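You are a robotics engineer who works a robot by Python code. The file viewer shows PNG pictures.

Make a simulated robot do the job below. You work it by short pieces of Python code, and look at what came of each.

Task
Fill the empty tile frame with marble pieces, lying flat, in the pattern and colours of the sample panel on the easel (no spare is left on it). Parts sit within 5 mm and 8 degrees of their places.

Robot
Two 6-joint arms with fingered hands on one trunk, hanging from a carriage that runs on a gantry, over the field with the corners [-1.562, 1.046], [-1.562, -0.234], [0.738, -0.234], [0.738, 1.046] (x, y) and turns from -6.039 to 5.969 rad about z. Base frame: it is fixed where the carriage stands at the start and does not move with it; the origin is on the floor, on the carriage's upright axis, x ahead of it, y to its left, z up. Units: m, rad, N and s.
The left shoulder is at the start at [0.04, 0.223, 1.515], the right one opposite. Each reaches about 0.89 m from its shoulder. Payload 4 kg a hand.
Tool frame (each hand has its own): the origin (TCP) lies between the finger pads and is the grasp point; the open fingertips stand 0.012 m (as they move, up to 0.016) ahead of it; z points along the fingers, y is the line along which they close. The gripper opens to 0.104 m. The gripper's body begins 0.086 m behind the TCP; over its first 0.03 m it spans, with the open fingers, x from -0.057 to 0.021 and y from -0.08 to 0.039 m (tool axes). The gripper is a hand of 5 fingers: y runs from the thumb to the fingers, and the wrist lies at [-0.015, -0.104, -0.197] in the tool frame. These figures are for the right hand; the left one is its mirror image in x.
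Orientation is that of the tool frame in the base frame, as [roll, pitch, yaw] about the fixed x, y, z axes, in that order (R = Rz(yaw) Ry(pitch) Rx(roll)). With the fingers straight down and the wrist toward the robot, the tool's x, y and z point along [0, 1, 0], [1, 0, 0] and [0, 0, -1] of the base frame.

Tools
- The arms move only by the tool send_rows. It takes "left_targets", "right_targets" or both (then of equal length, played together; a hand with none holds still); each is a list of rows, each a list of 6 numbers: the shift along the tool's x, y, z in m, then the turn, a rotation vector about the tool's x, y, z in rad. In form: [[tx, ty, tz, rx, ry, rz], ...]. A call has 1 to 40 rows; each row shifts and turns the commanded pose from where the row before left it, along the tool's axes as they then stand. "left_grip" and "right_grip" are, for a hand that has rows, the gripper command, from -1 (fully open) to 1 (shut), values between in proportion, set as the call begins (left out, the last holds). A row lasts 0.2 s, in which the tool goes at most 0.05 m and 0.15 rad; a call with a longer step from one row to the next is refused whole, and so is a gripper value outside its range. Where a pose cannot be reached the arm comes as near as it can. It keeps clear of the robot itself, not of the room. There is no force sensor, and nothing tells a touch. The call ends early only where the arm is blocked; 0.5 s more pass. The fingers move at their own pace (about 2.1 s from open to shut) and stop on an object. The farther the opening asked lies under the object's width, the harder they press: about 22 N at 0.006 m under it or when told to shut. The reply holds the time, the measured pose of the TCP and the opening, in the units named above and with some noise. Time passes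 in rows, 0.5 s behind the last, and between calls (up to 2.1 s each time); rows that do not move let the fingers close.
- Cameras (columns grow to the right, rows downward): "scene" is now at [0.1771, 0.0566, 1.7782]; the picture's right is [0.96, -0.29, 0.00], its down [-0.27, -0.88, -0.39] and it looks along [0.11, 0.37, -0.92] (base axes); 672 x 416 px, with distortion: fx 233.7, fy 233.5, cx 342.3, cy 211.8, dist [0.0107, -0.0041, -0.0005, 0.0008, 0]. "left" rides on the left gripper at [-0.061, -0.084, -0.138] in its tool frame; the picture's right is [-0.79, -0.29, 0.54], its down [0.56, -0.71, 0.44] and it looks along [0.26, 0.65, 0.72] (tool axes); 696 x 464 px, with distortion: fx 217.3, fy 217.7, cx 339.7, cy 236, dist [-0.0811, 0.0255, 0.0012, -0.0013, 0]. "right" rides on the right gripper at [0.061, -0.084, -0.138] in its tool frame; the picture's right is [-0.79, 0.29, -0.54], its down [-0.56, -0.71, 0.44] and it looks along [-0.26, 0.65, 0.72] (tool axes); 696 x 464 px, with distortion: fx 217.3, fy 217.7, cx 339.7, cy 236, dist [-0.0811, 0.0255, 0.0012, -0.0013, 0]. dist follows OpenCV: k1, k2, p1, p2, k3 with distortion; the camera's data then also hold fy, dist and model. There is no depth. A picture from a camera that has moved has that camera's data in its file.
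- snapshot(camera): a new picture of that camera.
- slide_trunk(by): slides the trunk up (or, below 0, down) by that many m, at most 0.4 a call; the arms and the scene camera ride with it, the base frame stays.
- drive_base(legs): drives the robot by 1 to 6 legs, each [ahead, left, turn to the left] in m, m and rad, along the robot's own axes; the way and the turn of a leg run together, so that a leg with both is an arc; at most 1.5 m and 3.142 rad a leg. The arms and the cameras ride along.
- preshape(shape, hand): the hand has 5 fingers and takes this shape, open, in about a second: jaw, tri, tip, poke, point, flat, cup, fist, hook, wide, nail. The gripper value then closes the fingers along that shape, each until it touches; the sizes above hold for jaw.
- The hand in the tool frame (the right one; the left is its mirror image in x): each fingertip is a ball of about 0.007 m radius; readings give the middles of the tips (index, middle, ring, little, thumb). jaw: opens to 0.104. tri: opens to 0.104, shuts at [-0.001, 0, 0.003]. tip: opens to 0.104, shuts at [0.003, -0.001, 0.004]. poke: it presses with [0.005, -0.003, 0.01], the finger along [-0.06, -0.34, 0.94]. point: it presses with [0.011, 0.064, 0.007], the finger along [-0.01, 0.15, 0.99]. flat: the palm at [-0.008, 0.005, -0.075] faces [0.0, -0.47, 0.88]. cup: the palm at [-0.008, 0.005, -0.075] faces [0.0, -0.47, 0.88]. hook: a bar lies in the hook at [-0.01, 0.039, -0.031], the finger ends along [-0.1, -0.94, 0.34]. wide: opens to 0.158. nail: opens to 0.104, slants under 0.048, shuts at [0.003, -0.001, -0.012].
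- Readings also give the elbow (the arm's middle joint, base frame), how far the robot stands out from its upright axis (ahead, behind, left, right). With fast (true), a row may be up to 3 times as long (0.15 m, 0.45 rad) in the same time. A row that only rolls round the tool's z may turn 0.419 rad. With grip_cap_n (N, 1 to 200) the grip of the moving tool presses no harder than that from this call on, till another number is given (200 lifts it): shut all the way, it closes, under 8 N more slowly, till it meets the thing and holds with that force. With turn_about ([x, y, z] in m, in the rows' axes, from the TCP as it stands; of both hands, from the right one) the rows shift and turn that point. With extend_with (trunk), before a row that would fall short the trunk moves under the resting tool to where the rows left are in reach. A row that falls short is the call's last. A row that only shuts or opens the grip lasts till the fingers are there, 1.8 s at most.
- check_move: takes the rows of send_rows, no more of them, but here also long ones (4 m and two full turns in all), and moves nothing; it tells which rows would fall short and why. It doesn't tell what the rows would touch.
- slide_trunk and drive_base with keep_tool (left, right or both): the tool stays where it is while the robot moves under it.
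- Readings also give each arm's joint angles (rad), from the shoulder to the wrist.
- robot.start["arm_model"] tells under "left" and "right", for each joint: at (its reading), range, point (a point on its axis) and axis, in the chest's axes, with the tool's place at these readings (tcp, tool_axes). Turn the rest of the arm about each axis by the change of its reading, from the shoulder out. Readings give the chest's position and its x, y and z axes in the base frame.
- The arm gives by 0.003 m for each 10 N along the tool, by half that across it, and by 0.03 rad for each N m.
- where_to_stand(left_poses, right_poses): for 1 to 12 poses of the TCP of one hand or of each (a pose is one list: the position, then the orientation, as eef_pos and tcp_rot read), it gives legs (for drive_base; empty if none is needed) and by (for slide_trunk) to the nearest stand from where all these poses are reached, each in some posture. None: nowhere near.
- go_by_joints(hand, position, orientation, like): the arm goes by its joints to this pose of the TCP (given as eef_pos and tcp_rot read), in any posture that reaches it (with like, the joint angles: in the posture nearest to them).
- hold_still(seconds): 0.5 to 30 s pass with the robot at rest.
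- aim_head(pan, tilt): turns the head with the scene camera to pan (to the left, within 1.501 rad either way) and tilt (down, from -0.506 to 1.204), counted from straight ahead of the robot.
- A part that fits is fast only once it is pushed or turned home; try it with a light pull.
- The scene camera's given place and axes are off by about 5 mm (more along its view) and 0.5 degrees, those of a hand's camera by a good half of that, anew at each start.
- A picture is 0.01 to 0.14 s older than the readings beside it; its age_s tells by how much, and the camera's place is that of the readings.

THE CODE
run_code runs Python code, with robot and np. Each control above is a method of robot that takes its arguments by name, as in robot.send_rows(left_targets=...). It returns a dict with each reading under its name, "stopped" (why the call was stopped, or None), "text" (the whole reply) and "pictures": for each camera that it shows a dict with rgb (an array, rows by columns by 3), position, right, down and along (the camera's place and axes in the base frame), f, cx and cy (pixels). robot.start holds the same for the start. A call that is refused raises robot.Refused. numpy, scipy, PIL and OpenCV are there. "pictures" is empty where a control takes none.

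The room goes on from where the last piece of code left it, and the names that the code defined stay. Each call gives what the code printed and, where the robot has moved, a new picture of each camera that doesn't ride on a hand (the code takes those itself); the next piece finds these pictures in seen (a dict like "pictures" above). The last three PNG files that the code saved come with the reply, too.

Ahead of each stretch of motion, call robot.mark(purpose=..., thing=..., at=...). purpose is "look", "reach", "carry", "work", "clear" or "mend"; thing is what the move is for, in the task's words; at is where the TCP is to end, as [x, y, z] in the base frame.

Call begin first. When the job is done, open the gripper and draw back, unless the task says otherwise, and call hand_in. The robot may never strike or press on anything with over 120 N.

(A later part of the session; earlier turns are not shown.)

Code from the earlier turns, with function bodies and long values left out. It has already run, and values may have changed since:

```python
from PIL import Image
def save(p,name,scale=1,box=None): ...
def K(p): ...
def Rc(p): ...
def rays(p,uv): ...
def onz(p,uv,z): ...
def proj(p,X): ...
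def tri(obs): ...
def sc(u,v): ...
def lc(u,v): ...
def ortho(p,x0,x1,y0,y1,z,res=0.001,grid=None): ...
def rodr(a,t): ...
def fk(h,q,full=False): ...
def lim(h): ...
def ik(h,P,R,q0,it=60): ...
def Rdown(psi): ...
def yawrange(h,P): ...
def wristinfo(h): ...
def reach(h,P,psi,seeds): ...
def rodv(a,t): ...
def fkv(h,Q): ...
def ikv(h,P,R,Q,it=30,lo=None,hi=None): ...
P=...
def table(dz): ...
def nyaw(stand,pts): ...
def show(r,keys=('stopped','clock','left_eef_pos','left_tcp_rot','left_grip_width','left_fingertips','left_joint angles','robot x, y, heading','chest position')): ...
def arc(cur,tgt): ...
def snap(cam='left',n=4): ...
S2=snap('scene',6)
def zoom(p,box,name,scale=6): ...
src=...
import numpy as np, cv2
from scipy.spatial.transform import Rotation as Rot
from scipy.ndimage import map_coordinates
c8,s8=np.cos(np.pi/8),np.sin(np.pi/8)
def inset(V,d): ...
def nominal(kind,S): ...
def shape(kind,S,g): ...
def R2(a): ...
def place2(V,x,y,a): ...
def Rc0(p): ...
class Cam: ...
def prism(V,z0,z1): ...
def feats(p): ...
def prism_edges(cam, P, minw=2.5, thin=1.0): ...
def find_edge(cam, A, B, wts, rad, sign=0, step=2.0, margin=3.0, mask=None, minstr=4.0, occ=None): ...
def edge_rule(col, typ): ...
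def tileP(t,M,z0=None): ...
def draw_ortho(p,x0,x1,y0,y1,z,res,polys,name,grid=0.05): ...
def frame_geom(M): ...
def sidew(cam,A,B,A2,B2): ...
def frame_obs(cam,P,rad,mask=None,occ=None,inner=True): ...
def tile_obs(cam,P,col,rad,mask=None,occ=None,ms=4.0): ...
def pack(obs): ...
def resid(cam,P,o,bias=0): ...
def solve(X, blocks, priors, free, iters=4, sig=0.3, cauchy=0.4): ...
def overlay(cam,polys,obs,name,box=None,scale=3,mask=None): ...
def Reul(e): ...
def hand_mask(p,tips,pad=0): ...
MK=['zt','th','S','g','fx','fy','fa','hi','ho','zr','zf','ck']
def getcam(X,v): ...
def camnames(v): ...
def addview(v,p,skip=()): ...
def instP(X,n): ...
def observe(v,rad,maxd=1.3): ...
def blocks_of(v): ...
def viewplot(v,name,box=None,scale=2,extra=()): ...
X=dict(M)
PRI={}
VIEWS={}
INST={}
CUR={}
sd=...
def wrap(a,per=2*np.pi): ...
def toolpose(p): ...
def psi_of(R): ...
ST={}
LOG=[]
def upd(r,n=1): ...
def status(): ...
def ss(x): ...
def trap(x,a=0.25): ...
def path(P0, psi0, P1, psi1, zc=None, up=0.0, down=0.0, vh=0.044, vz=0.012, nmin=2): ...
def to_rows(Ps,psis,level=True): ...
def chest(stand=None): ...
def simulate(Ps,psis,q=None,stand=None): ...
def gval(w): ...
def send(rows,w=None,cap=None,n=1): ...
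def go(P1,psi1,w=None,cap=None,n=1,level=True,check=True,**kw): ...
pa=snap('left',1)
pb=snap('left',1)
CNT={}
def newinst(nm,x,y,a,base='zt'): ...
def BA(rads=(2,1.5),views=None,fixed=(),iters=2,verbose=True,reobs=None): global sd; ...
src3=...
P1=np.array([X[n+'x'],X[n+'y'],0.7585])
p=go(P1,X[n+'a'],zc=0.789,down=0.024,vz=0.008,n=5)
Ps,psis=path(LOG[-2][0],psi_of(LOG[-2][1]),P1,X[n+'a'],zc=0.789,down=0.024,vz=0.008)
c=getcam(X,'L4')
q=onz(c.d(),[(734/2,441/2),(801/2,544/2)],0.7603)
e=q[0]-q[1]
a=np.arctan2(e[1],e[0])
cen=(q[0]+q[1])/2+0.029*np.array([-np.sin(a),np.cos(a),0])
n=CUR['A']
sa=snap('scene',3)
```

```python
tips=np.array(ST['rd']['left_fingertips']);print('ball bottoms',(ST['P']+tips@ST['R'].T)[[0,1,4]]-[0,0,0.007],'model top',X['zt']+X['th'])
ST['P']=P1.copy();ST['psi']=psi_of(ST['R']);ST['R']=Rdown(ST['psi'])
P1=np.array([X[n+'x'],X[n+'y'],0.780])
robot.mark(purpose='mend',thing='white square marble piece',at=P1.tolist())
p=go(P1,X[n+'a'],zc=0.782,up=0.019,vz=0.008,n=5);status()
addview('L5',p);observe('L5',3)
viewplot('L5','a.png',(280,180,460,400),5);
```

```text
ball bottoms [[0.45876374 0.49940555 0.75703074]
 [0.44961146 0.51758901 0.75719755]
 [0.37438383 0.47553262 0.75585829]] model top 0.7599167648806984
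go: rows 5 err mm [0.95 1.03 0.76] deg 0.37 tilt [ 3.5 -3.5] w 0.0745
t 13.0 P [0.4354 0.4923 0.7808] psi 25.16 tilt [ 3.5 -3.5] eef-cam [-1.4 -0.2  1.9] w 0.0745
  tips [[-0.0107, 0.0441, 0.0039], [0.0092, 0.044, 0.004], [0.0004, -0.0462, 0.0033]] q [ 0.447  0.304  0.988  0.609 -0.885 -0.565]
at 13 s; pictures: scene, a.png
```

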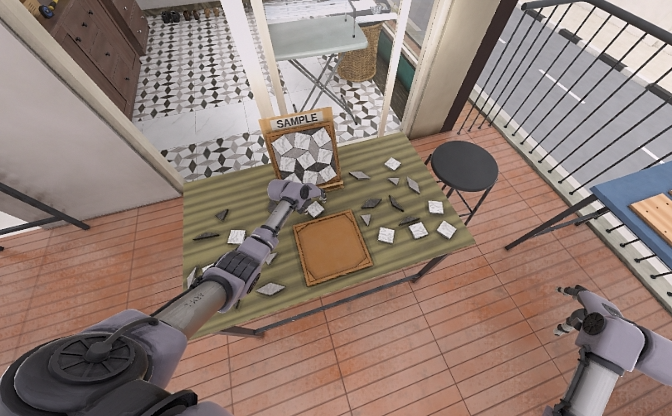

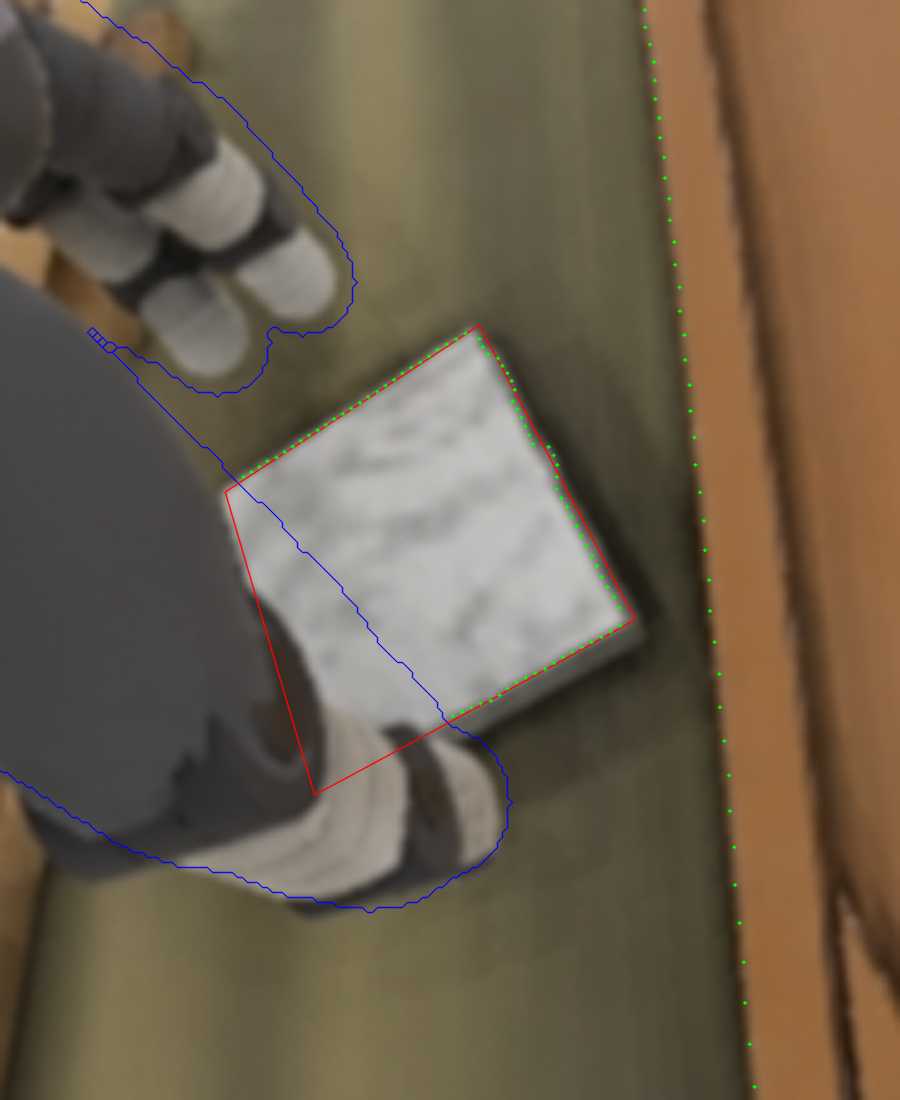

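```python
EXTRA=[(['zt','th'],lambda X:np.array([(X['zt']+X['th']-0.7584)/0.0005*0.3]),np.array([1.0]))]
def BA(rads=(2,1.5),views=None,fixed=(),iters=2,verbose=True,reobs=None):
    global sd
    views=views or list(VIEWS)
    for rad in rads:
        for v in (views if reobs is None else reobs): observe(v,rad)
        B=sum([blocks_of(v) for v in views],[])+EXTRA
        free=sorted(set(a for b in B for a in b[0])-set(fixed))
        sd,res=solve(X,B,PRI,free,iters=iters)
    if verbose:
        print('res',len(res),np.median(np.abs(res)))
        print(' '.join('%s %.2f(%.2f)'%(k,X[k]*1000,sd.get(k,0)*1000) for k in MK+['Lm%d'%k for k in range(6)]+['Lbias']))
        for v in views[-8:]: print(v,np.round([X[v+'d%d'%k]*1000 for k in range(6)],2))
BA((2,1.5))
print(X[n+'x'],X[n+'y'],np.degrees(X[n+'a']))
import matplotlib;matplotlib.use('Agg');import matplotlib.pyplot as plt
cam=getcam(X,'L5');P=instP(X,n);F=feats(cam.p);fig,axs=plt.subplots(2,4,figsize=(16,8))
for i in range(4):
    j=(i+1)%4;t=np.linspace(0.15,0.85,30);Xp=P[i]+t[:,None]*(P[j]-P[i]);uv=cam.proj(Xp);T=uv[-1]-uv[0];T/=np.linalg.norm(T);N=np.array([-T[1],T[0]])
    ok=cam.p['mask'][uv[:,1].astype(int),uv[:,0].astype(int)]==0
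    if not ok.any(): continue
    s_=np.arange(-8,12,0.25);Q=uv[ok][:,None]+s_[None,:,None]*N
    w=(cam.proj(Xp-[0,0,X['th']])-uv)[ok]@N
    pr=[cv2.remap(F[c],Q[...,0].astype(np.float32),Q[...,1].astype(np.float32),cv2.INTER_CUBIC).mean(0) for c in range(3)]
    axs[0,i].plot(s_,pr[0]);axs[1,i].plot(s_,pr[1],s_,pr[2])
    for a in axs[:,i]: a.axvline(0,c='k');a.axvline(w.mean(),c='r');a.grid()
plt.savefig('a.png',dpi=80);plt.close()
```

```text
res 6142 0.13205142995681532
zt 746.20(0.49) th 12.26(0.05) S 59.31(0.15) g 1.41(0.10) fx 451.72(0.60) fy 312.68(0.55) fa 3.80(1.46) hi 117.72(0.15) ho 128.03(0.13) zr 760.49(0.51) zf 753.68(0.52) ck 60.19(0.36) Lm0 -1.40(0.61) Lm1 2.81(0.57) Lm2 3.34(0.60) Lm3 5.34(0.77) Lm4 -0.33(0.66) Lm5 0.06(1.08) Lbias 215.48(12.67)
L1 [ 0.28  0.11  0.24 -0.62 -0.92 -0.14]
L2 [-0.34 -0.34 -0.11  0.8   0.89 -0.44]
S0 [ 0.31 -0.25  0.01 -0.43 -0.12  0.18]
S1 [-0.11  0.15  0.14  0.29  0.14  0.08]
S2 [-0.3   0.05  0.17 -0.01 -0.23 -0.15]
L3 [-0.14  0.58 -0.3   0.36 -0.01  0.41]
L4 [ 0.07  0.67  0.24  0.28 -0.32 -0.27]
L5 [ 0.05 -0.69  0.37 -0.13  0.08 -0.39]
0.43369752923433363 0.49174004448615555 24.70142561185025
Traceback (most recent call last):
  File "code24", line 17, in <module>
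    import matplotlib;matplotlib.use('Agg');import matplotlib.pyplot as plt
    ^^^^^^^^^^^^^^^^^
ModuleNotFoundError: No module named 'matplotlib'
at 13 s; pictures: none, as the robot has not moved
```

```python
n=newinst('A',X[n+'x'],X[n+'y'],X[n+'a']);VIEWS['L5']['inst']=dict(CUR)
BA((2,1.5));print(X[n+'x'],X[n+'y'],np.degrees(X[n+'a']))
def profs(cam,P):
  F=feats(cam.p);k=len(P)//2
  np.set_printoptions(linewidth=200,suppress=True)
  for i in range(k):
    j=(i+1)%k;t=np.linspace(0.15,0.85,30);Xp=P[i]+t[:,None]*(P[j]-P[i]);uv=cam.proj(Xp);T=uv[-1]-uv[0];T/=np.linalg.norm(T);N=np.array([-T[1],T[0]])
    ok=cam.p['mask'][uv[:,1].astype(int),uv[:,0].astype(int)]==0
    if not ok.any(): continue
    s_=np.arange(-5,10,0.5);Q=uv[ok][:,None]+s_[None,:,None]*N
    w=(cam.proj(Xp-[0,0,X['th']])-uv)[ok]@N
    print('edge',i,'w',w.mean());print(' '.join('%4.1f'%a for a in s_))
    for c in range(3): print(' '.join('%4.0f'%a for a in cv2.remap(F[c],Q[...,0].astype(np.float32),Q[...,1].astype(np.float32),cv2.INTER_CUBIC).mean(0)))
profs(getcam(X,'L5'),instP(X,n))
```

```text
res 6163 0.13218661317474545
zt 746.20(0.49) th 12.27(0.05) S 59.31(0.15) g 1.42(0.11) fx 451.75(0.60) fy 312.67(0.55) fa 3.95(1.46) hi 117.74(0.15) ho 128.04(0.13) zr 760.46(0.51) zf 753.59(0.52) ck 60.22(0.36) Lm0 -1.40(0.61) Lm1 2.83(0.57) Lm2 3.34(0.60) Lm3 5.35(0.77) Lm4 -0.29(0.66) Lm5 -0.06(1.08) Lbias 216.81(12.70)
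L1 [ 0.28  0.11  0.24 -0.63 -0.9  -0.16]
L2 [-0.33 -0.33 -0.1   0.79  0.92 -0.44]
S0 [ 0.31 -0.26  0.02 -0.43 -0.12  0.16]
S1 [-0.11  0.14  0.16  0.3   0.13  0.11]
S2 [-0.3   0.07  0.15 -0.02 -0.22 -0.16]
L3 [-0.14  0.57 -0.3   0.35  0.01  0.42]
L4 [-0.05  0.64  0.28  0.26 -0.33 -0.17]
L5 [ 0.14 -0.68  0.31 -0.11  0.02 -0.48]
0.43374694405312714 0.4917922832425945 24.77855242357099
edge 0 w -7.36721053082451
-5.0 -4.5 -4.0 -3.5 -3.0 -2.5 -2.0 -1.5 -1.0 -0.5  0.0  0.5  1.0  1.5  2.0  2.5  3.0  3.5  4.0  4.5  5.0  5.5  6.0  6.5  7.0  7.5  8.0  8.5  9.0  9.5
 167  166  165  164  165  165  165  161  153  137  115   92   73   62   58   59   62   64   67   70   73   75   76   77   77   78   78   78   78   78
   3    3    3    3    3    3    4    5    6    8   10   13   15   18   20   21   22   23   24   25   25   26   26   26   27   27   27   27   27   27
   2    2    2    2    2    2    2    2    2    3    4    4    5    5    6    6    6    7    7    7    7    7    7    8    8    8    8    8    8    8
edge 2 w 5.214628347161703
-5.0 -4.5 -4.0 -3.5 -3.0 -2.5 -2.0 -1.5 -1.0 -0.5  0.0  0.5  1.0  1.5  2.0  2.5  3.0  3.5  4.0  4.5  5.0  5.5  6.0  6.5  7.0  7.5  8.0  8.5  9.0  9.5
 170  168  167  166  165  165  165  162  156  144  130  114  100   91   86   84   83   80   74   65   53   43   36   34   36   39   42   45   48   51
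   2    2    2    2    3    3    3    3    4    5    5    6    7    7    8    8    8    8    8    8    8    9    9   10   10   11   11   12   13   13
   1    1    1    1    1    1    1    1    2    2    2    2    2    2    2    2    2    2    2    2    2    2    2    3    3    3    3    3    4    4
edge 3 w 2.6600184921762775
-5.0 -4.5 -4.0 -3.5 -3.0 -2.5 -2.0 -1.5 -1.0 -0.5  0.0  0.5  1.0  1.5  2.0  2.5  3.0  3.5  4.0  4.5  5.0  5.5  6.0  6.5  7.0  7.5  8.0  8.5  9.0  9.5
 184  184  185  186  187  187  186  181  172  158  141  122  105   91   77   63   51   42   38   39   41   43   45   47   49   52   56   59   61   62
   2    2    2    2    2    2    3    3    4    4    5    6    7    8    9    9    9   10   10   11   11   12   12   13   13   14   14   15   16   16
   1    1    1    1    1    1    1    1    1    2    2    2    2    2    3    3    3    3    3    3    3    3    4    4    4    4    4    4    4    4
at 13 s; pictures: none, as the robot has not moved
```

```python
P1=np.array([X[n+'x'],X[n+'y'],X['zt']+0.0137])
robot.mark(purpose='reach',thing='white square marble piece',at=P1.tolist())
p=go(P1,X[n+'a'],vz=0.01,n=3);status();addview('L6',p)
p=send([[0]*6],w=0.0,cap=8,n=5);status();pG=p
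zoom(VIEWS['L6'],(280,180,460,400),'a.png',4);zoom(p,(280,180,460,400),'b.png',4)
```

```text
go: rows 3 err mm [-1.44 -1.08 -0.99] deg -0.05 tilt [-3.4 -0.2] w 0.0745
t 14.1 P [0.4323 0.4907 0.7589] psi 24.73 tilt [-3.4 -0.2] eef-cam [-0.5  0.3  1.2] w 0.0745
  tips [[-0.0107, 0.0441, 0.0039], [0.0092, 0.044, 0.004], [0.0004, -0.0462, 0.0033]] q [ 0.476  0.291  0.878  0.634 -0.824 -0.639]
t 15.8 P [0.4322 0.4904 0.7586] psi 24.75 tilt [-4.2 -0.4] eef-cam [-0.6  0.4  1. ] w 0.0535
  tips [[-0.0094, 0.0352, 0.0035], [0.0096, 0.0347, 0.0042], [-0.0002, -0.0346, 0.0019]] q [ 0.476  0.291  0.876  0.632 -0.824 -0.637]
at 16 s; pictures: scene, a.png, b.png
```

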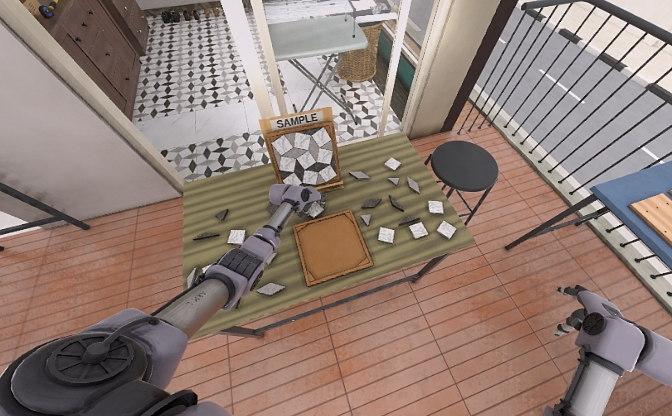

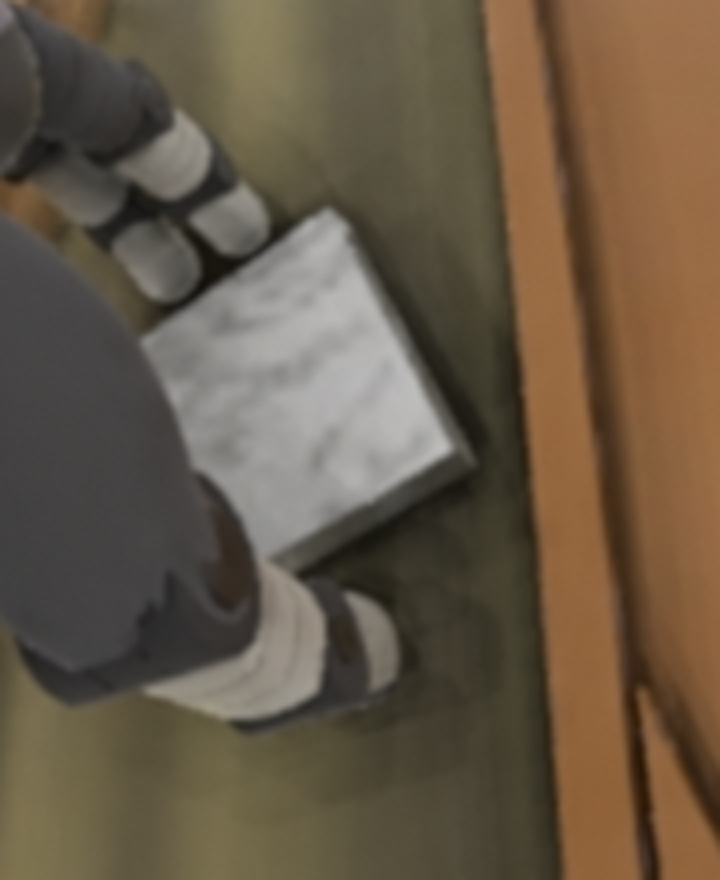

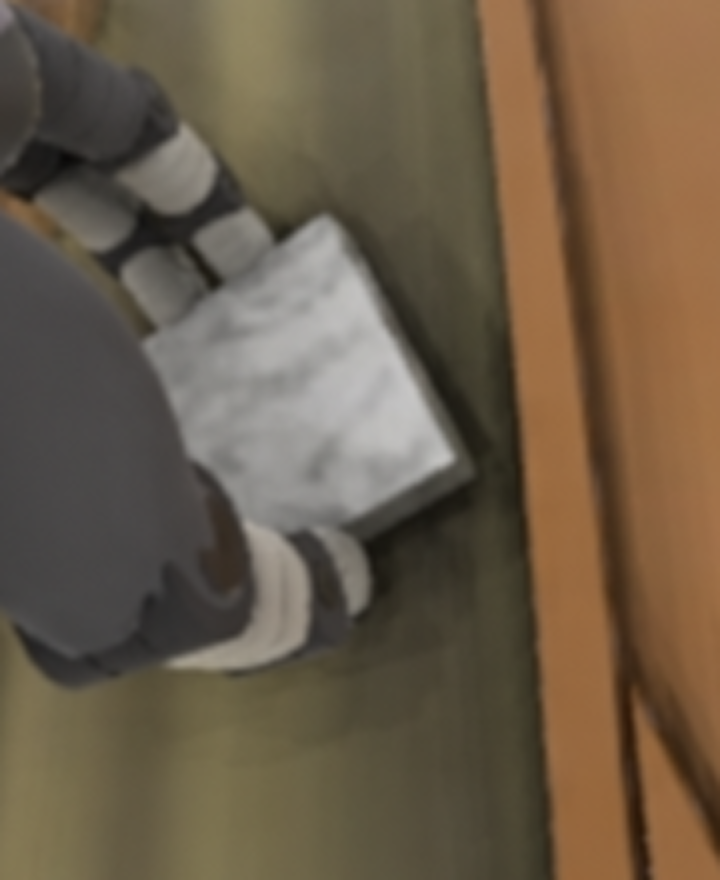

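```python
src5=r'''
SL=0.0596
def slots():
    p=SL*(c8+s8);o={}
    for i in(-1,0,1):
        for j in(-1,0,1): o['s%d%d'%(i+1,j+1)]=('sq','w',i*p,j*p,np.pi/8*(1 if (i+j)%2==0 else -1))
    o['UL']=('rh','g',-p/2,p/2,0);o['UR']=('rh','g',p/2,p/2,np.pi/2);o['LR']=('rh','d',p/2,-p/2,0);o['LL']=('rh','d',-p/2,-p/2,np.pi/2)
    for q,(nm,ca,co) in enumerate((('T','g','d'),('L','d','g'),('B','g','d'),('R','g','d'))):
        a=q*np.pi/2
        v=R2(a)@[-p/2,1.5*p-SL*c8/3];o['a'+nm]=('ac',ca,v[0],v[1],a-np.pi/2)
        v=R2(a)@[p/2,1.5*p-SL*s8/3];o['o'+nm]=('ob',co,v[0],v[1],a-np.pi/2)
    return o
SLOT=slots()
def slotpose(s):
    k,c,x,y,a=SLOT[s];v=R2(X['fa'])@[x,y];return np.array([X['fx']+v[0],X['fy']+v[1],a+X['fa']])
SYM=dict(sq=np.pi/2,rh=np.pi,ac=2*np.pi,ob=2*np.pi)
def truepose(v):
    p=VIEWS[v];P,R=toolpose(p);dv=np.array([X[v+'d%d'%k] for k in range(6)]);dR=Rot.from_rotvec(dv[3:]).as_matrix();o=np.array(p['position'])
    return o+dv[:3]+dR@(P-o),dR@R
def tiltR(t): return Rot.from_rotvec([t[1],-t[0],0]).as_matrix()
CMD={}
def rows_cmd(Ps,psis,tilt1):
    P,R=CMD['P'].copy(),CMD['R'].copy();rows=[];n=len(Ps);t0=R[:2,2].copy()
    for k,(Pn,ps) in enumerate(zip(Ps,psis)):
        Rn=tiltR(t0+(np.array(tilt1)-t0)*(k+1)/n)@Rdown(ps)
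        rows.append(np.r_[R.T@(Pn-P),Rot.from_matrix(R.T@Rn).as_rotvec()].tolist());P,R=Pn,Rn
    return rows,P,R
def mv(P1,psi1,tilt=(0,0),w=None,cap=None,n=3,**kw):
    # P1, psi1 in commanded space
    ps0=psi_of(CMD['R']);ps0=CMD['psi']+wrap(ps0-CMD['psi'])
    Ps,psis=path(CMD['P'],ps0,P1,psi1,**kw)
    sm=simulate(Ps,psis);assert sm is not None,'no ik'
    rows,P,R=rows_cmd(Ps,psis,tilt)
    q0_=ST['q'].copy();p=send(rows,w,cap,n);CMD.update(P=P,R=R,psi=psi1);p['cmd']=dict(CMD);p['dq']=ST['q']-q0_;p['rows']=len(rows)
    return p
def grip(w,cap=None,n=3):
    p=send([[0]*6],w,cap,n);p['cmd']=dict(CMD);p['rows']=0;return p
NV=[10]
def occl(p,cam,Ps):
    m=p['mask'].copy()
    for P in Ps:
        c=(P-cam.o)@cam.R.T
        if c[:,2].min()<0.02 or ((c[:,0]**2+c[:,1]**2)/c[:,2]**2).max()>12: continue
        n=len(P)//2;Q=np.concatenate([P]+[(P[k:k+n]+np.roll(P[k:k+n],1,0))/2 for k in (0,n)])
        h=cv2.convexHull(np.round(cam.proj(Q)).astype(np.int32));cv2.fillConvexPoly(m,h,255);cv2.polylines(m,[h],True,255,7)
    return m
HELD={}
def heldP(cam,d=np.zeros(6),H=None):
    H=H or HELD;V=prism(shape(H['kind'],X['S'],X['g']),-X['th'],0)
    V=(V@Rot.from_rotvec(d[3:]).as_matrix().T+d[:3])@H['R'].T+H['t']
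    return V@cam.R+cam.o
def heldpose(cam,H=None):
    H=H or HELD;return cam.R.T@H['t']+cam.o,cam.R.T@H['R']   # top-face origin, axes
def hidden(cam,Q,P,pad=0.0):
    # are points Q hidden by convex prism P ?
    n=len(P)//2;up=P[0]-P[n];up=up/np.linalg.norm(up);E=np.roll(P[:n],-1,0)-P[:n];N=np.cross(E,up);N/=np.linalg.norm(N,axis=1)[:,None]
    N=np.r_[N,[up],[-up]];b=np.r_[(N[:n]*P[:n]).sum(1)+pad,up@P[0]+pad,-up@P[n]]
    d=cam.o-Q;a=d@N.T;f=b-Q@N.T
    with np.errstate(divide='ignore',invalid='ignore'): t=f/a
    t0=np.where(a<0,t,-np.inf).max(1);t1=np.where(a>0,t,np.inf).min(1)
    return np.maximum(t0,0)<np.minimum(t1,1)
def observe(v,rad,maxd=1.3):
    p=VIEWS[v];cam=getcam(X,v);O={};mask=p.get('mask')
    if p.get('held'): mask=occl(p,cam,[heldP(cam,H=p['held'])])
    PP={n:instP(X,n) for n in p['inst'].values() if n}
    FP=frame_geom(X);sq_=FP[:8]
    infr=[n for n in PP if INST[n][2]=='zf']
    for nm,n in p['inst'].items():
        if nm in p['skip'] or n is None: continue
        P=PP[n]
        if np.linalg.norm(P.mean(0)-cam.o)>maxd: continue
        if (P.mean(0)-cam.o)@cam.R[2]<0.02: continue
        near=[PP[m] for m in PP if m!=n and np.linalg.norm(PP[m].mean(0)-P.mean(0))<0.11]
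        def occ(Q,uv):
            h=np.zeros(len(Q),bool);low=Q[:,2]<P[0,2]-0.005
            if not low.any(): return h
            for Pn in near: h|=hidden(cam,Q,Pn,0.003)
            if INST[n][2]!='zf': h|=hidden(cam,Q,sq_,0.003)
            else: h|=(np.abs((Q[:,:2]-[X['fx'],X['fy']]))).max(1)>0.09
            return h&low
        o=pack(tile_obs(cam,P,INST[n][1],rad,mask,occ) if INST[n][2]!='zf' else placed_obs(cam,P,INST[n][1],rad,mask,occ,[PP[m] for m in infr if m!=n],[INST[m][1] for m in infr if m!=n]))
        if o is not None and len(o['t'])>=4: O[n]=o
    if 'frame' not in p['skip']:
        def occf(Q,uv):
            h=np.zeros(len(Q),bool)
            for m in infr: h|=hidden(cam,Q,PP[m],0.003)
            return h
        o=pack(frame_obs(cam,FP,rad,mask,occf,inner=v[0]=='L'))
        if o is not None: O['frame']=o
    p['obs']=O
def placed_obs(cam,P,col,rad,mask,occ,others,ocols):
    obs=[];n=len(P)//2
    for i,j,typ in prism_edges(cam,P):
        if typ=='b':
            e=find_edge(cam,P[i],P[j],(0,1,1),rad,1,mask=mask,occ=occ,minstr=5);wt=0.4
        elif col=='d':
            # dark top against an equally dark joint: only against the floor or the rim
            if typ=='s': e=find_edge(cam,P[i],P[j],(0,1,1),rad,1,mask=mask,minstr=8);wt=0.5
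            else: e=find_edge(cam,P[i],P[j],(1,0,0),rad,-1,mask=mask,minstr=4);wt=0.4
        else:
            e=find_edge(cam,P[i],P[j],(1,0,0),rad,-1,mask=mask,minstr=6 if col=='w' else 4);wt=0.5 if typ=='t' else 1.0
        if e is not None: e.update(i=i,j=j,w=wt,typ=typ,b=1 if (typ!='b' and col!='d') else 0);obs.append(e)
    return obs
def register(p,free=(),rads=(2.5,1.5),loose=3.0,quiet=False):
    NV[0]+=1;v='L%d'%NV[0];addview(v,p)
    if HELD: p['held']=dict(HELD)
    pri=dict(PRI)
    for k in range(6): pri[v+'d%d'%k]=(0,0.0007 if k<3 else 0.0015);PRI[v+'d%d'%k]=pri[v+'d%d'%k]
    fr=[v+'d%d'%k for k in range(6)]+[n+a for n in free for a in 'xya']
    for rad in rads:
        observe(v,rad);sd,res=solve(X,blocks_of(v),pri,fr,iters=3)
    P,R=truepose(v);ST['v']=v;ST['TP'],ST['TR']=P,R
    if not quiet:
        c=p.get('cmd',CMD)
        print(v,'t',p['rd']['clock'],'res %.2f n%d'%(np.median(np.abs(res)),len(res)),'dv',np.round([X[v+'d%d'%k]*1000 for k in range(6)],1),'true-cmd',np.round((P-c['P'])*1000,2),'%.2fdeg'%np.degrees(wrap(psi_of(R)-psi_of(c['R']))),'tilt',np.round((R[:2,2]-c['R'][:2,2])*1000,1))
    return v
def take(nm,v):
    n=CUR[nm];cam=getcam(X,v);kind,col,base=INST[n]
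    HELD.clear();HELD.update(name=nm,kind=kind,col=col,t=cam.R@(np.array([X[n+'x'],X[n+'y'],X[base]+X['th']])-cam.o),R=cam.R@Rot.from_euler('z',X[n+'a']).as_matrix())
    CUR[nm]=None
def fit_held(v,rads=(2.5,1.5),sz=0.0003,st=0.01,sxy=0.002,sa=0.05,quiet=False):
    cam=getcam(X,v);p=VIEWS[v];Y={'h%d'%k:0. for k in range(6)};nm=list(Y)
    pri={a:(0,s) for a,s in zip(nm,(sxy,sxy,sz,st,st,sa))};dv=lambda Y:np.array([Y[a] for a in nm])
    for rad in rads:
        o=pack(held_obs(cam,heldP(cam,dv(Y)),HELD['col'],rad,p['mask']))
        sd,res=solve(Y,[(nm,lambda Y:resid(cam,heldP(cam,dv(Y)),o,X['Lbias']),o['w'])],pri,nm,iters=3)
    d=dv(Y);HELD['t']=HELD['t']+HELD['R']@d[:3];HELD['R']=HELD['R']@Rot.from_rotvec(d[3:]).as_matrix();p['held']=dict(HELD);p['hobs']=o
    if not quiet: print(' held: change mm',np.round(d[:3]*1000,2),'deg',np.round(np.degrees(d[3:]),2),'res %.2f n%d'%(np.median(np.abs(res)),len(res)),'sd',np.round([sd[a]*1000 for a in nm],2))
    return d
def held_obs(cam,P,col,rad,mask):
    obs=[]
    for i,j,typ in prism_edges(cam,P):
        if typ=='b' or (col=='d' and typ=='s'): e=find_edge(cam,P[i],P[j],(0,1,0.7),rad,1,mask=mask,minstr=4);wt=0.6
        else: e=find_edge(cam,P[i],P[j],(1,0,0),rad,-1,mask=mask,minstr=4 if col!='d' else 3);wt=0.6 if typ=='t' else 1
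        if e is not None: e.update(i=i,j=j,w=wt,typ=typ,b=1 if (typ!='b' and col!='d') else 0);obs.append(e)
    return obs
def closeup(v,name='a.png',slot=None,box=(270,170,480,410),scale=4.5,raw=True):
    p=VIEWS[v];cam=getcam(X,v);FP=frame_geom(X);pol=[instP(X,n) for n in p['inst'].values() if n];pol=[P[:len(P)//2] for P in pol]+[FP[8:16]]
    obs=list(p['obs'].values())
    if p.get('held'):
        P=heldP(cam,H=p['held']);k=len(P)//2;pol+=[(P[:k],(255,255,0)),(P[k:],(160,160,0))];obs=obs+[p.get('hobs')]
    if slot: pol.append((np.c_[place2(shape(SLOT[slot][0],X['S'],X['g']),*slotpose(slot)),np.full(4 if SLOT[slot][0] in('sq','rh') else 3,X['zf']+X['th'])],(0,255,255)))
    sc=int(scale);im=overlay(cam,pol,obs,None,box,sc,p['mask'])
    if raw: im=np.concatenate([overlay(cam,[],[],None,box,sc),im],1)
    Image.fromarray(im).save(name)
'''
open('vis5.py','w').write(src5);exec(src5)
CMD.update(P=P1-np.array([0.33,1.35,0.05])*1e-3,R=tiltR([-0.0031,-0.0003])@Rdown(ST['psi']),psi=ST['psi'])
observe('L6',2);BA((1.5,),verbose=False)
n0=CUR['A'];n=newinst('A',X[n0+'x'],X[n0+'y'],X[n0+'a'])
v=register(pG,free=[n]);print('moved by grip',[round((X[n+a]-X[n0+a])*1000,2) for a in 'xya'])
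take('A',v);fit_held(v);closeup(v,scale=3)
im=np.full((520,520,3),255,np.uint8)
for s_,(k,c,x,y,a) in SLOT.items():
    V=place2(shape(k,X['S'],X['g']),x,y,a);cv2.fillPoly(im,[np.round(np.c_[260+V[:,0]*2000,260-V[:,1]*2000]*16).astype(np.int32)],{'w':(220,220,235),'g':(150,150,150),'d':(50,50,50)}[c],cv2.LINE_AA,4)
    cv2.putText(im,s_,(int(248+x*2000),int(264-y*2000)),0,0.45,(255,0,0))
V=(frame_geom(X)[8:16,:2]-[X['fx'],X['fy']])@R2(X['fa']);cv2.polylines(im,[np.round(np.c_[260+V[:,0]*2000,260-V[:,1]*2000]*16).astype(np.int32)],True,(200,100,0),1,cv2.LINE_AA,4)
sm=ortho(S2,0.28,0.66,0.57,1.07,0.765,0.5/520)
save(np.concatenate([im,sm[:520]],1),'b.png')
```

```text
L11 t 15.8 res 0.13 n797 dv [ 0.3 -0.2 -0.1  0.4  1.3 -1.5] true-cmd [-1.04 -0.27 -1.44] -0.09deg tilt [-2.5  0.4]
moved by grip [np.float64(-2.0), np.float64(-0.97), np.float64(1.59)]
 held: change mm [-0.    0.02 -0.  ] deg [ 0.08 -0.02  0.04] res 0.08 n49 sd [0.21 0.12 0.28 9.08 5.72 5.16]
at 16 s; pictures: a.png, b.png
```

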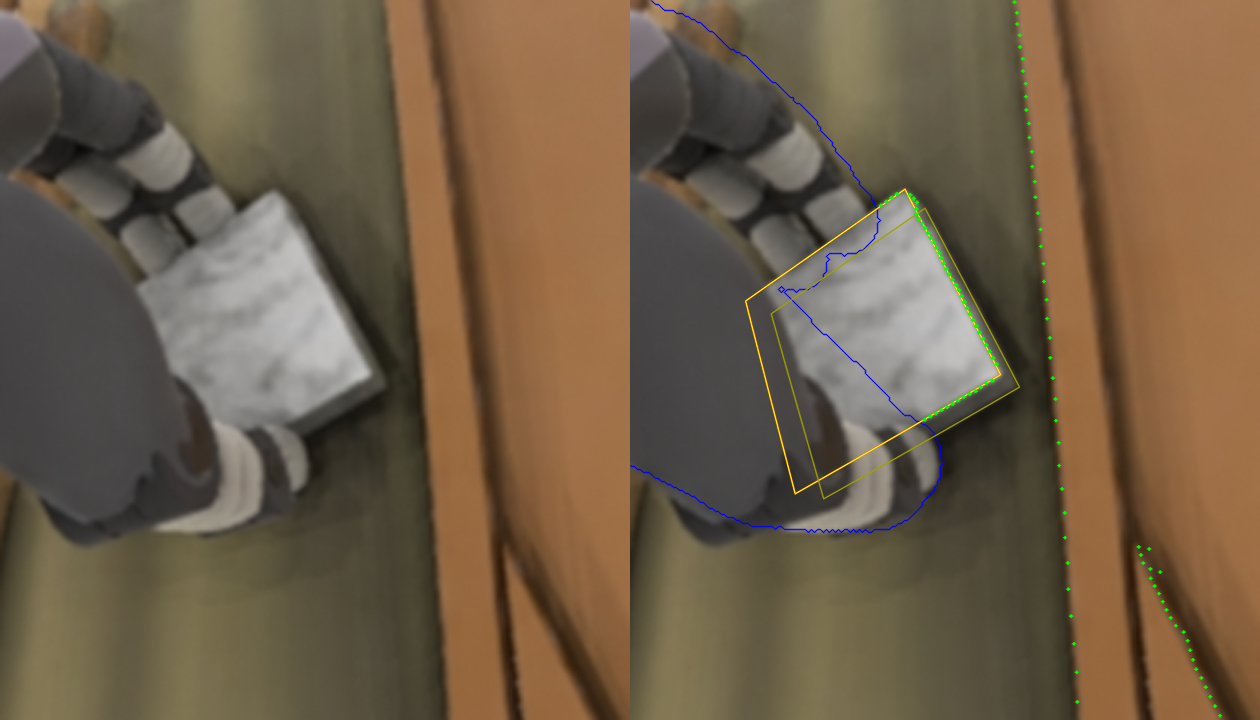

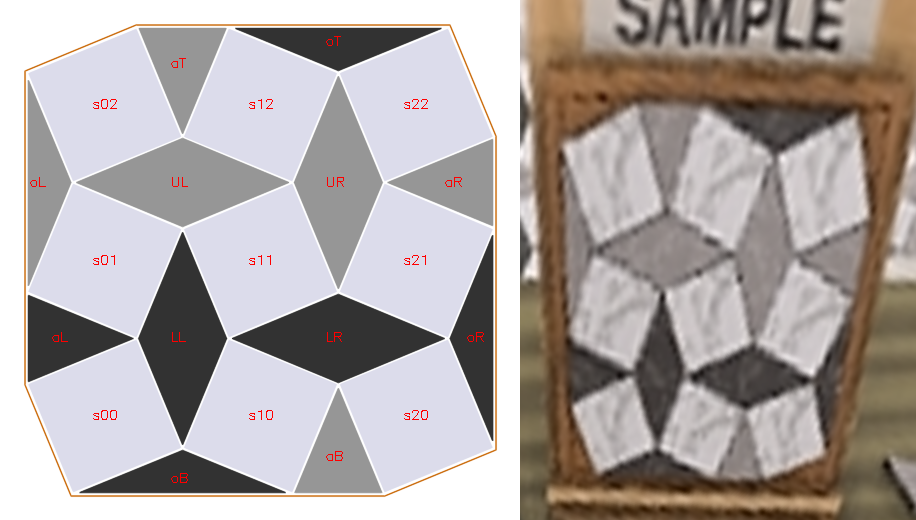

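```python
src6=r'''
def held_world():
    t,R=heldpose(getcam(X,ST['v']));return t,R,np.arctan2(R[1,0]-R[0,1],R[0,0]+R[1,1])
def aim(slot,hover,near=0.0,pose=None):
    t,R,a=held_world();sp=slotpose(slot) if pose is None else pose
    dpsi=near+wrap(sp[2]-a-near,SYM[HELD['kind']])
    # aim the lower face's middle
    tb=t-R[:,2]*X['th']*0.75
    P=np.array([sp[0],sp[1],X['zf']+0.25*X['th']+hover])-Rot.from_euler('z',dpsi).as_matrix()@(tb-ST['TP'])
    return CMD['P']+P-ST['TP'],CMD['psi']+dpsi
def held_err(slot,pose=None):
    t,R,a=held_world();sp=slotpose(slot) if pose is None else pose;tb=t-R[:,2]*X['th']*0.75
    P=heldP(getcam(X,ST['v']));k=len(P)//2
    e=np.r_[tb[:2]-sp[:2],wrap(a-sp[2],SYM[HELD['kind']])]
    print(' held vs',slot,'dx,dy mm',np.round(e[:2]*1000,2),'deg %.2f'%np.degrees(e[2]),'bottom corners over floor',np.round((P[k:,2]-X['zf'])*1000,1))
    return e
def tips_world():
    t=np.array(ST['rd']['left_fingertips']);return ST['TP']+t@ST['TR'].T
'''
open('vis6.py','w').write(src6);exec(src6)
Pt,pst=aim('s11',0.004)
robot.mark(purpose='carry',thing='white square marble piece',at=(Pt-[0,0,0.004]).tolist())
p=mv(Pt,pst,tilt=CMD['R'][:2,2],zc=CMD['P'][2]+0.034,up=0.022,down=0.01,vz=0.01,n=5)
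v=register(p);fit_held(v);held_err('s11');status();closeup(v,slot='s11',scale=3);viewplot(v,'b.png');
```

```text
L12 t 17.9 res 0.14 n829 dv [ 0.1  0.   0.8  0.9  2.  -1.2] true-cmd [-1.49 -0.03  0.69] -0.12deg tilt [0.1 3.1]
 held: change mm [-0.39 -0.33 -0.07] deg [-0.29  0.3  -0.33] res 0.24 n52 sd [0.21 0.11 0.28 8.3  5.67 4.92]
 held vs s11 dx,dy mm [-0.68 -0.25] deg -0.37 bottom corners over floor [6.1 5.9 6.  6.2]
t 17.9 P [0.452  0.3121 0.7711] psi 22.51 tilt [-1.   1.9] eef-cam [0.4 0.3 0.6] w 0.0531
  tips [[-0.0094, 0.0352, 0.0035], [0.0096, 0.0347, 0.0042], [-0.0002, -0.0346, 0.0019]] q [ 0.042  0.035  1.562  0.255 -0.993 -0.375]
at 18 s; pictures: scene, a.png, b.png
```

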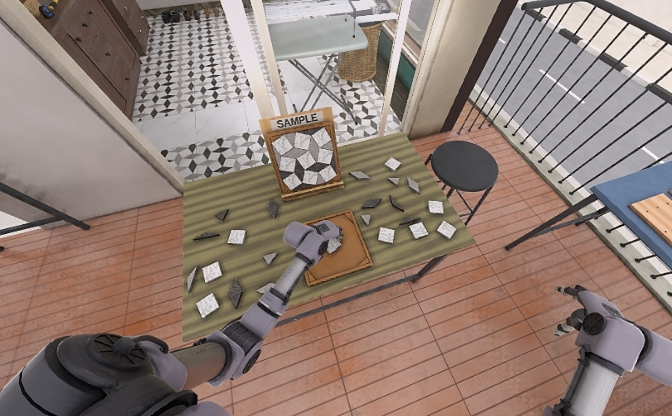

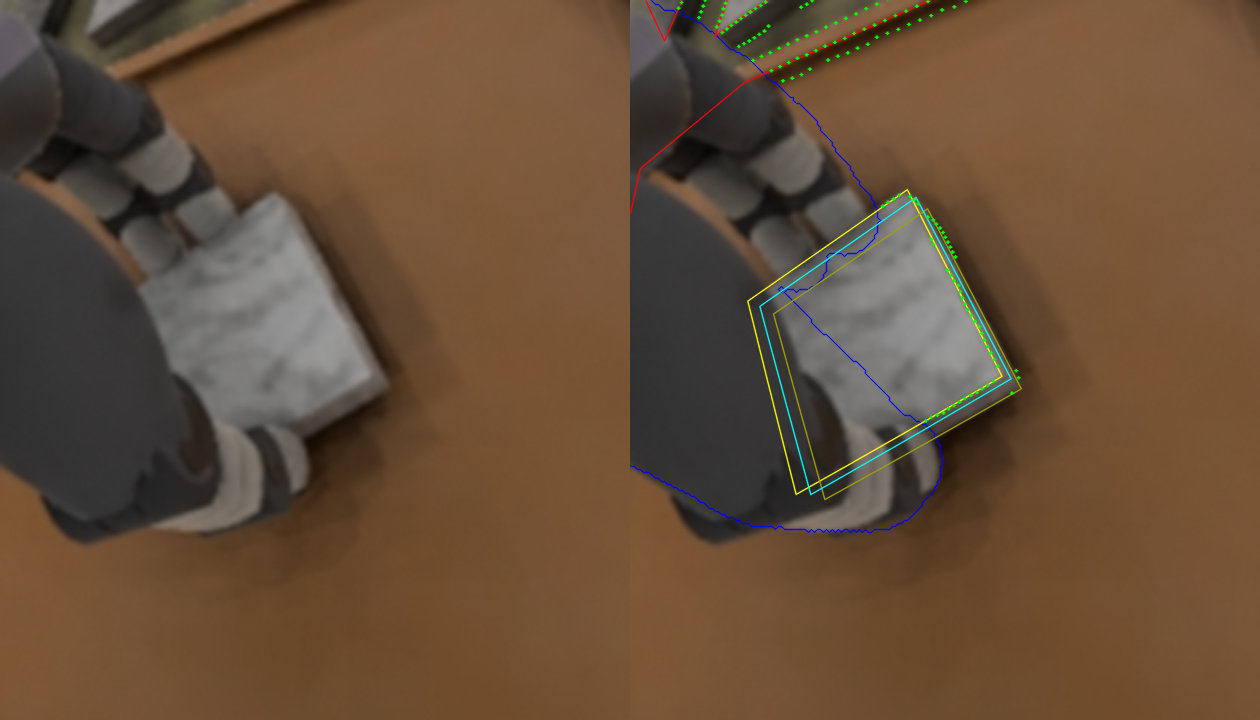

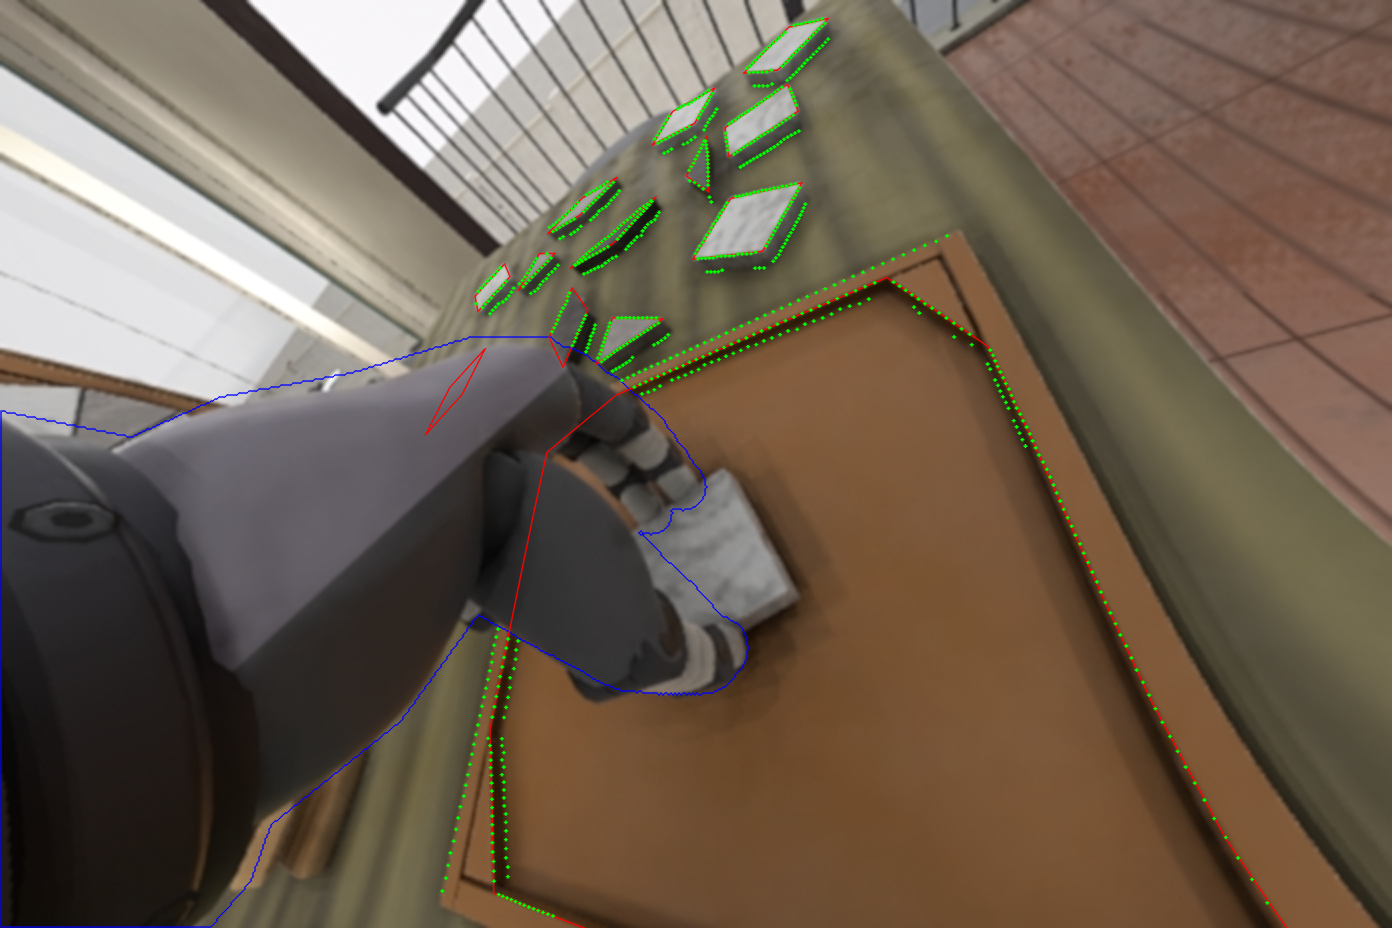

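```python
src=src.replace('''    if min((A-cam.o)@cam.R[2],(B-cam.o)@cam.R[2])<0.02: return None
    ab=cam.proj([A,B]);L=np.linalg.norm(ab[1]-ab[0])
    if L<2*margin+1 or L>1500: return None
    n=min(int((L-2*margin)/step)+1,60);t=np.linspace(margin/L,1-margin/L,n) if n>1 else np.array([.5])
''','''    tt=np.linspace(0,1,80);c=(A+tt[:,None]*(B-A)-cam.o)@cam.R.T
    tt=tt[(c[:,2]>0.02)&(c[:,0]**2+c[:,1]**2<5*c[:,2]**2)]
    if len(tt)<3: return None
    al=np.r_[0,np.cumsum(np.linalg.norm(np.diff(cam.proj(A+tt[:,None]*(B-A)),axis=0),axis=1))];L=al[-1]
    if L<2*margin+1: return None
    n=min(int((L-2*margin)/step)+1,60);t=np.interp(np.linspace(margin,L-margin,n) if n>1 else np.array([L/2]),al,tt)
''');exec(src);open('vis.py','w').write(src)
src7=r'''
def take(nm,v):
    n=CUR[nm];cam=getcam(X,v);kind,col,base=INST[n]
    HELD.clear();HELD.update(name=nm,kind=kind,col=col,t=cam.R@(np.array([X[n+'x'],X[n+'y'],X[base]+X['th']])-cam.o),R=cam.R@Rot.from_euler('z',X[n+'a']).as_matrix())
    HELD['ref']=(v,HELD['t'].copy(),HELD['R'].copy());CUR[nm]=None
def bandpass(p,cam,t,R,V,thumb):
    m=np.zeros(p['mask'].shape,np.uint8);uv=cam.proj((np.c_[V,np.zeros(len(V))]@R.T+t)@cam.R+cam.o)
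    cv2.fillConvexPoly(m,np.round(uv*16).astype(np.int32),255,cv2.LINE_8,4);m[thumb>0]=0
    L=np.log(feats(p)[0]+5);w=(m>0).astype(np.float32)
    g=lambda s:cv2.GaussianBlur(L*w,(0,0),s)/(cv2.GaussianBlur(w,(0,0),s)+1e-6)
    return (g(0.6)-g(3.0))*w,m
def thumb_mask(p):
    t=np.array(p['rd']['left_fingertips']);t[:4,2]=-1;return hand_mask(p,t,0)
def grain(v,st=0.01,sz=0.0003,quiet=False):
    # change of the piece in the hand since the grasp, by its grain
    v0,t0,R0=HELD['ref'];c0,c1=getcam(X,v0),getcam(X,v);V=shape(HELD['kind'],X['S'],X['g']+0.004)
    tm=np.maximum(thumb_mask(c0.p),thumb_mask(c1.p))
    d=np.r_[R0.T@(HELD['t']-t0),Rot.from_matrix(R0.T@HELD['R']).as_rotvec()]
    g=np.stack(np.meshgrid(np.arange(-.06,.06,.0008),np.arange(-.06,.06,.0008)),-1).reshape(-1,2)
    Vi=shape(HELD['kind'],X['S'],X['g']+0.005);E=np.roll(Vi,-1,0)-Vi;N=np.c_[E[:,1],-E[:,0]];g=g[((g@N.T)<(N*Vi).sum(1)).all(1)];g=np.c_[g,np.zeros(len(g))]
    def uvs(cam,d): return cam.proj(((g@Rot.from_rotvec(d[3:]).as_matrix().T+d[:3])@R0.T+t0)@cam.R+cam.o)
    u0=uvs(c0,np.zeros(6));g=g[cv2.dilate(tm,np.ones((3,3),np.uint8))[u0[:,1].round().astype(int),u0[:,0].round().astype(int)]==0];u0=uvs(c0,np.zeros(6))
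    samp=lambda I,uv:map_coordinates(I,[uv[:,1],uv[:,0]],order=1)
    I0,_=bandpass(c0.p,c0,t0,R0,V,tm);a=samp(I0,u0);sp=np.array([.002,.002,sz,st,st,.05])
    for it in range(8):
        if it%3==0: I1,_=bandpass(c1.p,c1,t0+R0@d[:3],R0@Rot.from_rotvec(d[3:]).as_matrix(),V,tm)
        b=samp(I1,uvs(c1,d));J=np.stack([(samp(I1,uvs(c1,d+e))-samp(I1,uvs(c1,d-e)))/(2*e.sum()) for e in np.diag([2e-4]*3+[5e-3]*3)],1)
        r=b-a*(b.std()/a.std());s=max(r.std(),1e-4)*3
        H=J.T@J/s**2+np.diag(1/sp**2);d=d-np.linalg.solve(H,J.T@r/s**2+d/sp**2)
    cc=np.corrcoef(a,b)[0,1]
    if not quiet: print(' grain: since grasp mm',np.round(d[:3]*1000,2),'deg',np.round(np.degrees(d[3:]),2),'corr %.2f n%d'%(cc,len(a)),'sd',np.round(np.sqrt(np.diag(np.linalg.inv(H)))*1000,2))
    return d,cc
def setheld(d,v):
    v0,t0,R0=HELD['ref'];HELD['t']=t0+R0@d[:3];HELD['R']=R0@Rot.from_rotvec(d[3:]).as_matrix();VIEWS[v]['held']=dict(HELD)
'''
open('vis7.py','w').write(src7);exec(src7)
HELD['ref']=('L11',VIEWS['L11']['held']['t'],VIEWS['L11']['held']['R'])
d,cc=grain('L12');setheld(d,'L12')
BA((2,1.5));ST['TP'],ST['TR']=truepose('L12');held_err('s11');viewplot('L12','b.png');
```

```text
grain: since grasp mm [-0.47 -0.22 -0.09] deg [0.18 0.84 0.29] corr 0.97 n2674 sd [0.14 0.09 0.23 3.92 3.05 1.67]
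res 8673 0.1353128157588899
zt 746.23(0.49) th 12.21(0.04) S 59.47(0.13) g 1.52(0.09) fx 452.05(0.58) fy 312.64(0.54) fa 4.18(1.22) hi 118.17(0.10) ho 128.01(0.10) zr 760.14(0.49) zf 753.16(0.50) ck 61.29(0.18) Lm0 -1.38(0.58) Lm1 2.64(0.57) Lm2 3.08(0.57) Lm3 4.97(0.67) Lm4 -0.68(0.56) Lm5 0.07(0.91) Lbias 215.10(10.52)
S1 [0.03 0.18 0.07 0.31 0.15 0.08]
S2 [-0.24  0.08  0.05  0.05 -0.18 -0.07]
L3 [-0.37  0.66 -0.41  0.16 -0.16  0.48]
L4 [ 0.02  0.6   0.09  0.17 -0.43  0.24]
L5 [ 0.14 -0.69  0.24 -0.26  0.06  0.06]
L6 [ 0.21  0.14  0.57  0.6   0.5  -0.98]
L11 [ 0.19 -0.23 -0.06  0.31  1.36 -1.32]
L12 [ 0.22 -0.24  0.79  0.93  1.81 -0.49]
 held vs s11 dx,dy mm [-1.16 -0.45] deg 0.30 bottom corners over floor [6.  6.3 7.  6.6]
at 18 s; pictures: b.png
```

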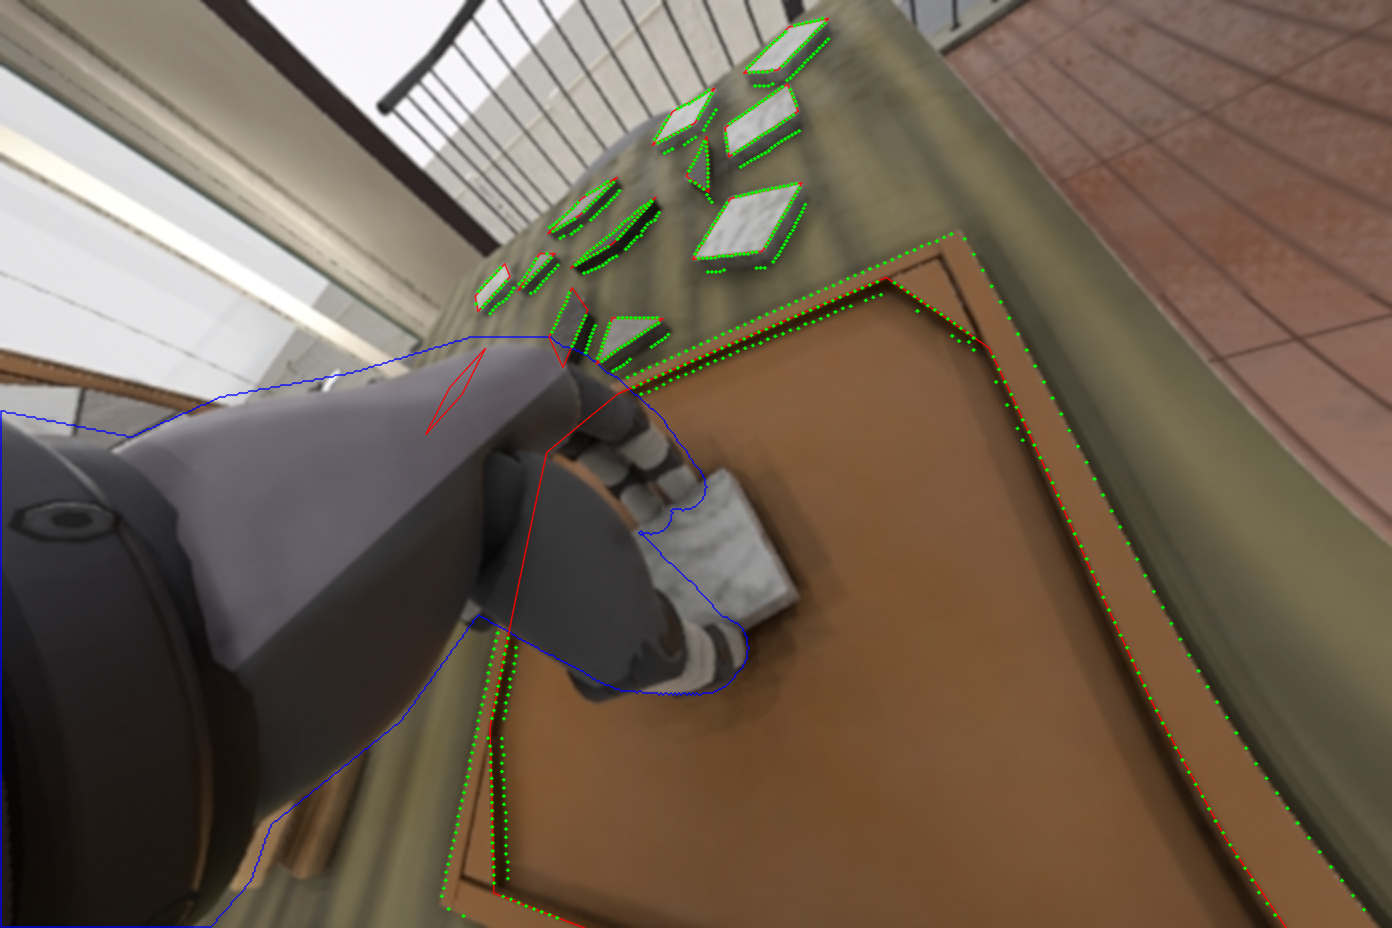

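```python
src7=src7.replace("def grain(v,st=0.01,sz=0.0003,quiet=False)","def grain(v,st=0.02,sz=0.0015,sxy=0.00015,quiet=False)").replace("sp=np.array([.002,.002,sz,st,st,.05])","sp=np.array([sxy,sxy,sz,st,st,.03])");exec(src7)
d,cc=grain('L12');setheld(d,'L12');held_err('s11')
Pt,pst=aim('s11',0.0)
p=mv(Pt,pst,tilt=CMD['R'][:2,2],vz=0.004,n=4)
v=register(p);d,cc=grain(v);setheld(d,v);held_err('s11');status()
```

```text
grain: since grasp mm [-0.13 -0.02 -0.67] deg [0.11 0.5  0.18] corr 0.97 n2674 sd [0.11 0.07 0.19 4.24 2.96 1.69]
 held vs s11 dx,dy mm [-0.87 -0.11] deg 0.19 bottom corners over floor [5.6 5.9 6.2 5.9]
L13 t 18.5 res 0.15 n885 dv [ 0.5 -1.3  0.3 -1.  -0.8 -1. ] true-cmd [-1.45  0.42  1.54] 0.07deg tilt [0.7 1.4]
 grain: since grasp mm [-0.05 -0.02 -0.43] deg [0.26 0.51 0.12] corr 0.98 n2674 sd [0.1  0.06 0.18 3.56 2.62 1.41]
 held vs s11 dx,dy mm [0.05 0.68] deg 0.10 bottom corners over floor [0.8 1.1 1.4 1.1]
t 18.5 P [0.4522 0.3142 0.7666] psi 22.51 tilt [-3.2  2.1] eef-cam [ 0.2 -1.6  0.8] w 0.053
  tips [[-0.0094, 0.0352, 0.0035], [0.0096, 0.0347, 0.0042], [-0.0002, -0.0346, 0.0019]] q [ 0.047  0.035  1.539  0.258 -0.977 -0.382]
at 19 s; pictures: scene
```

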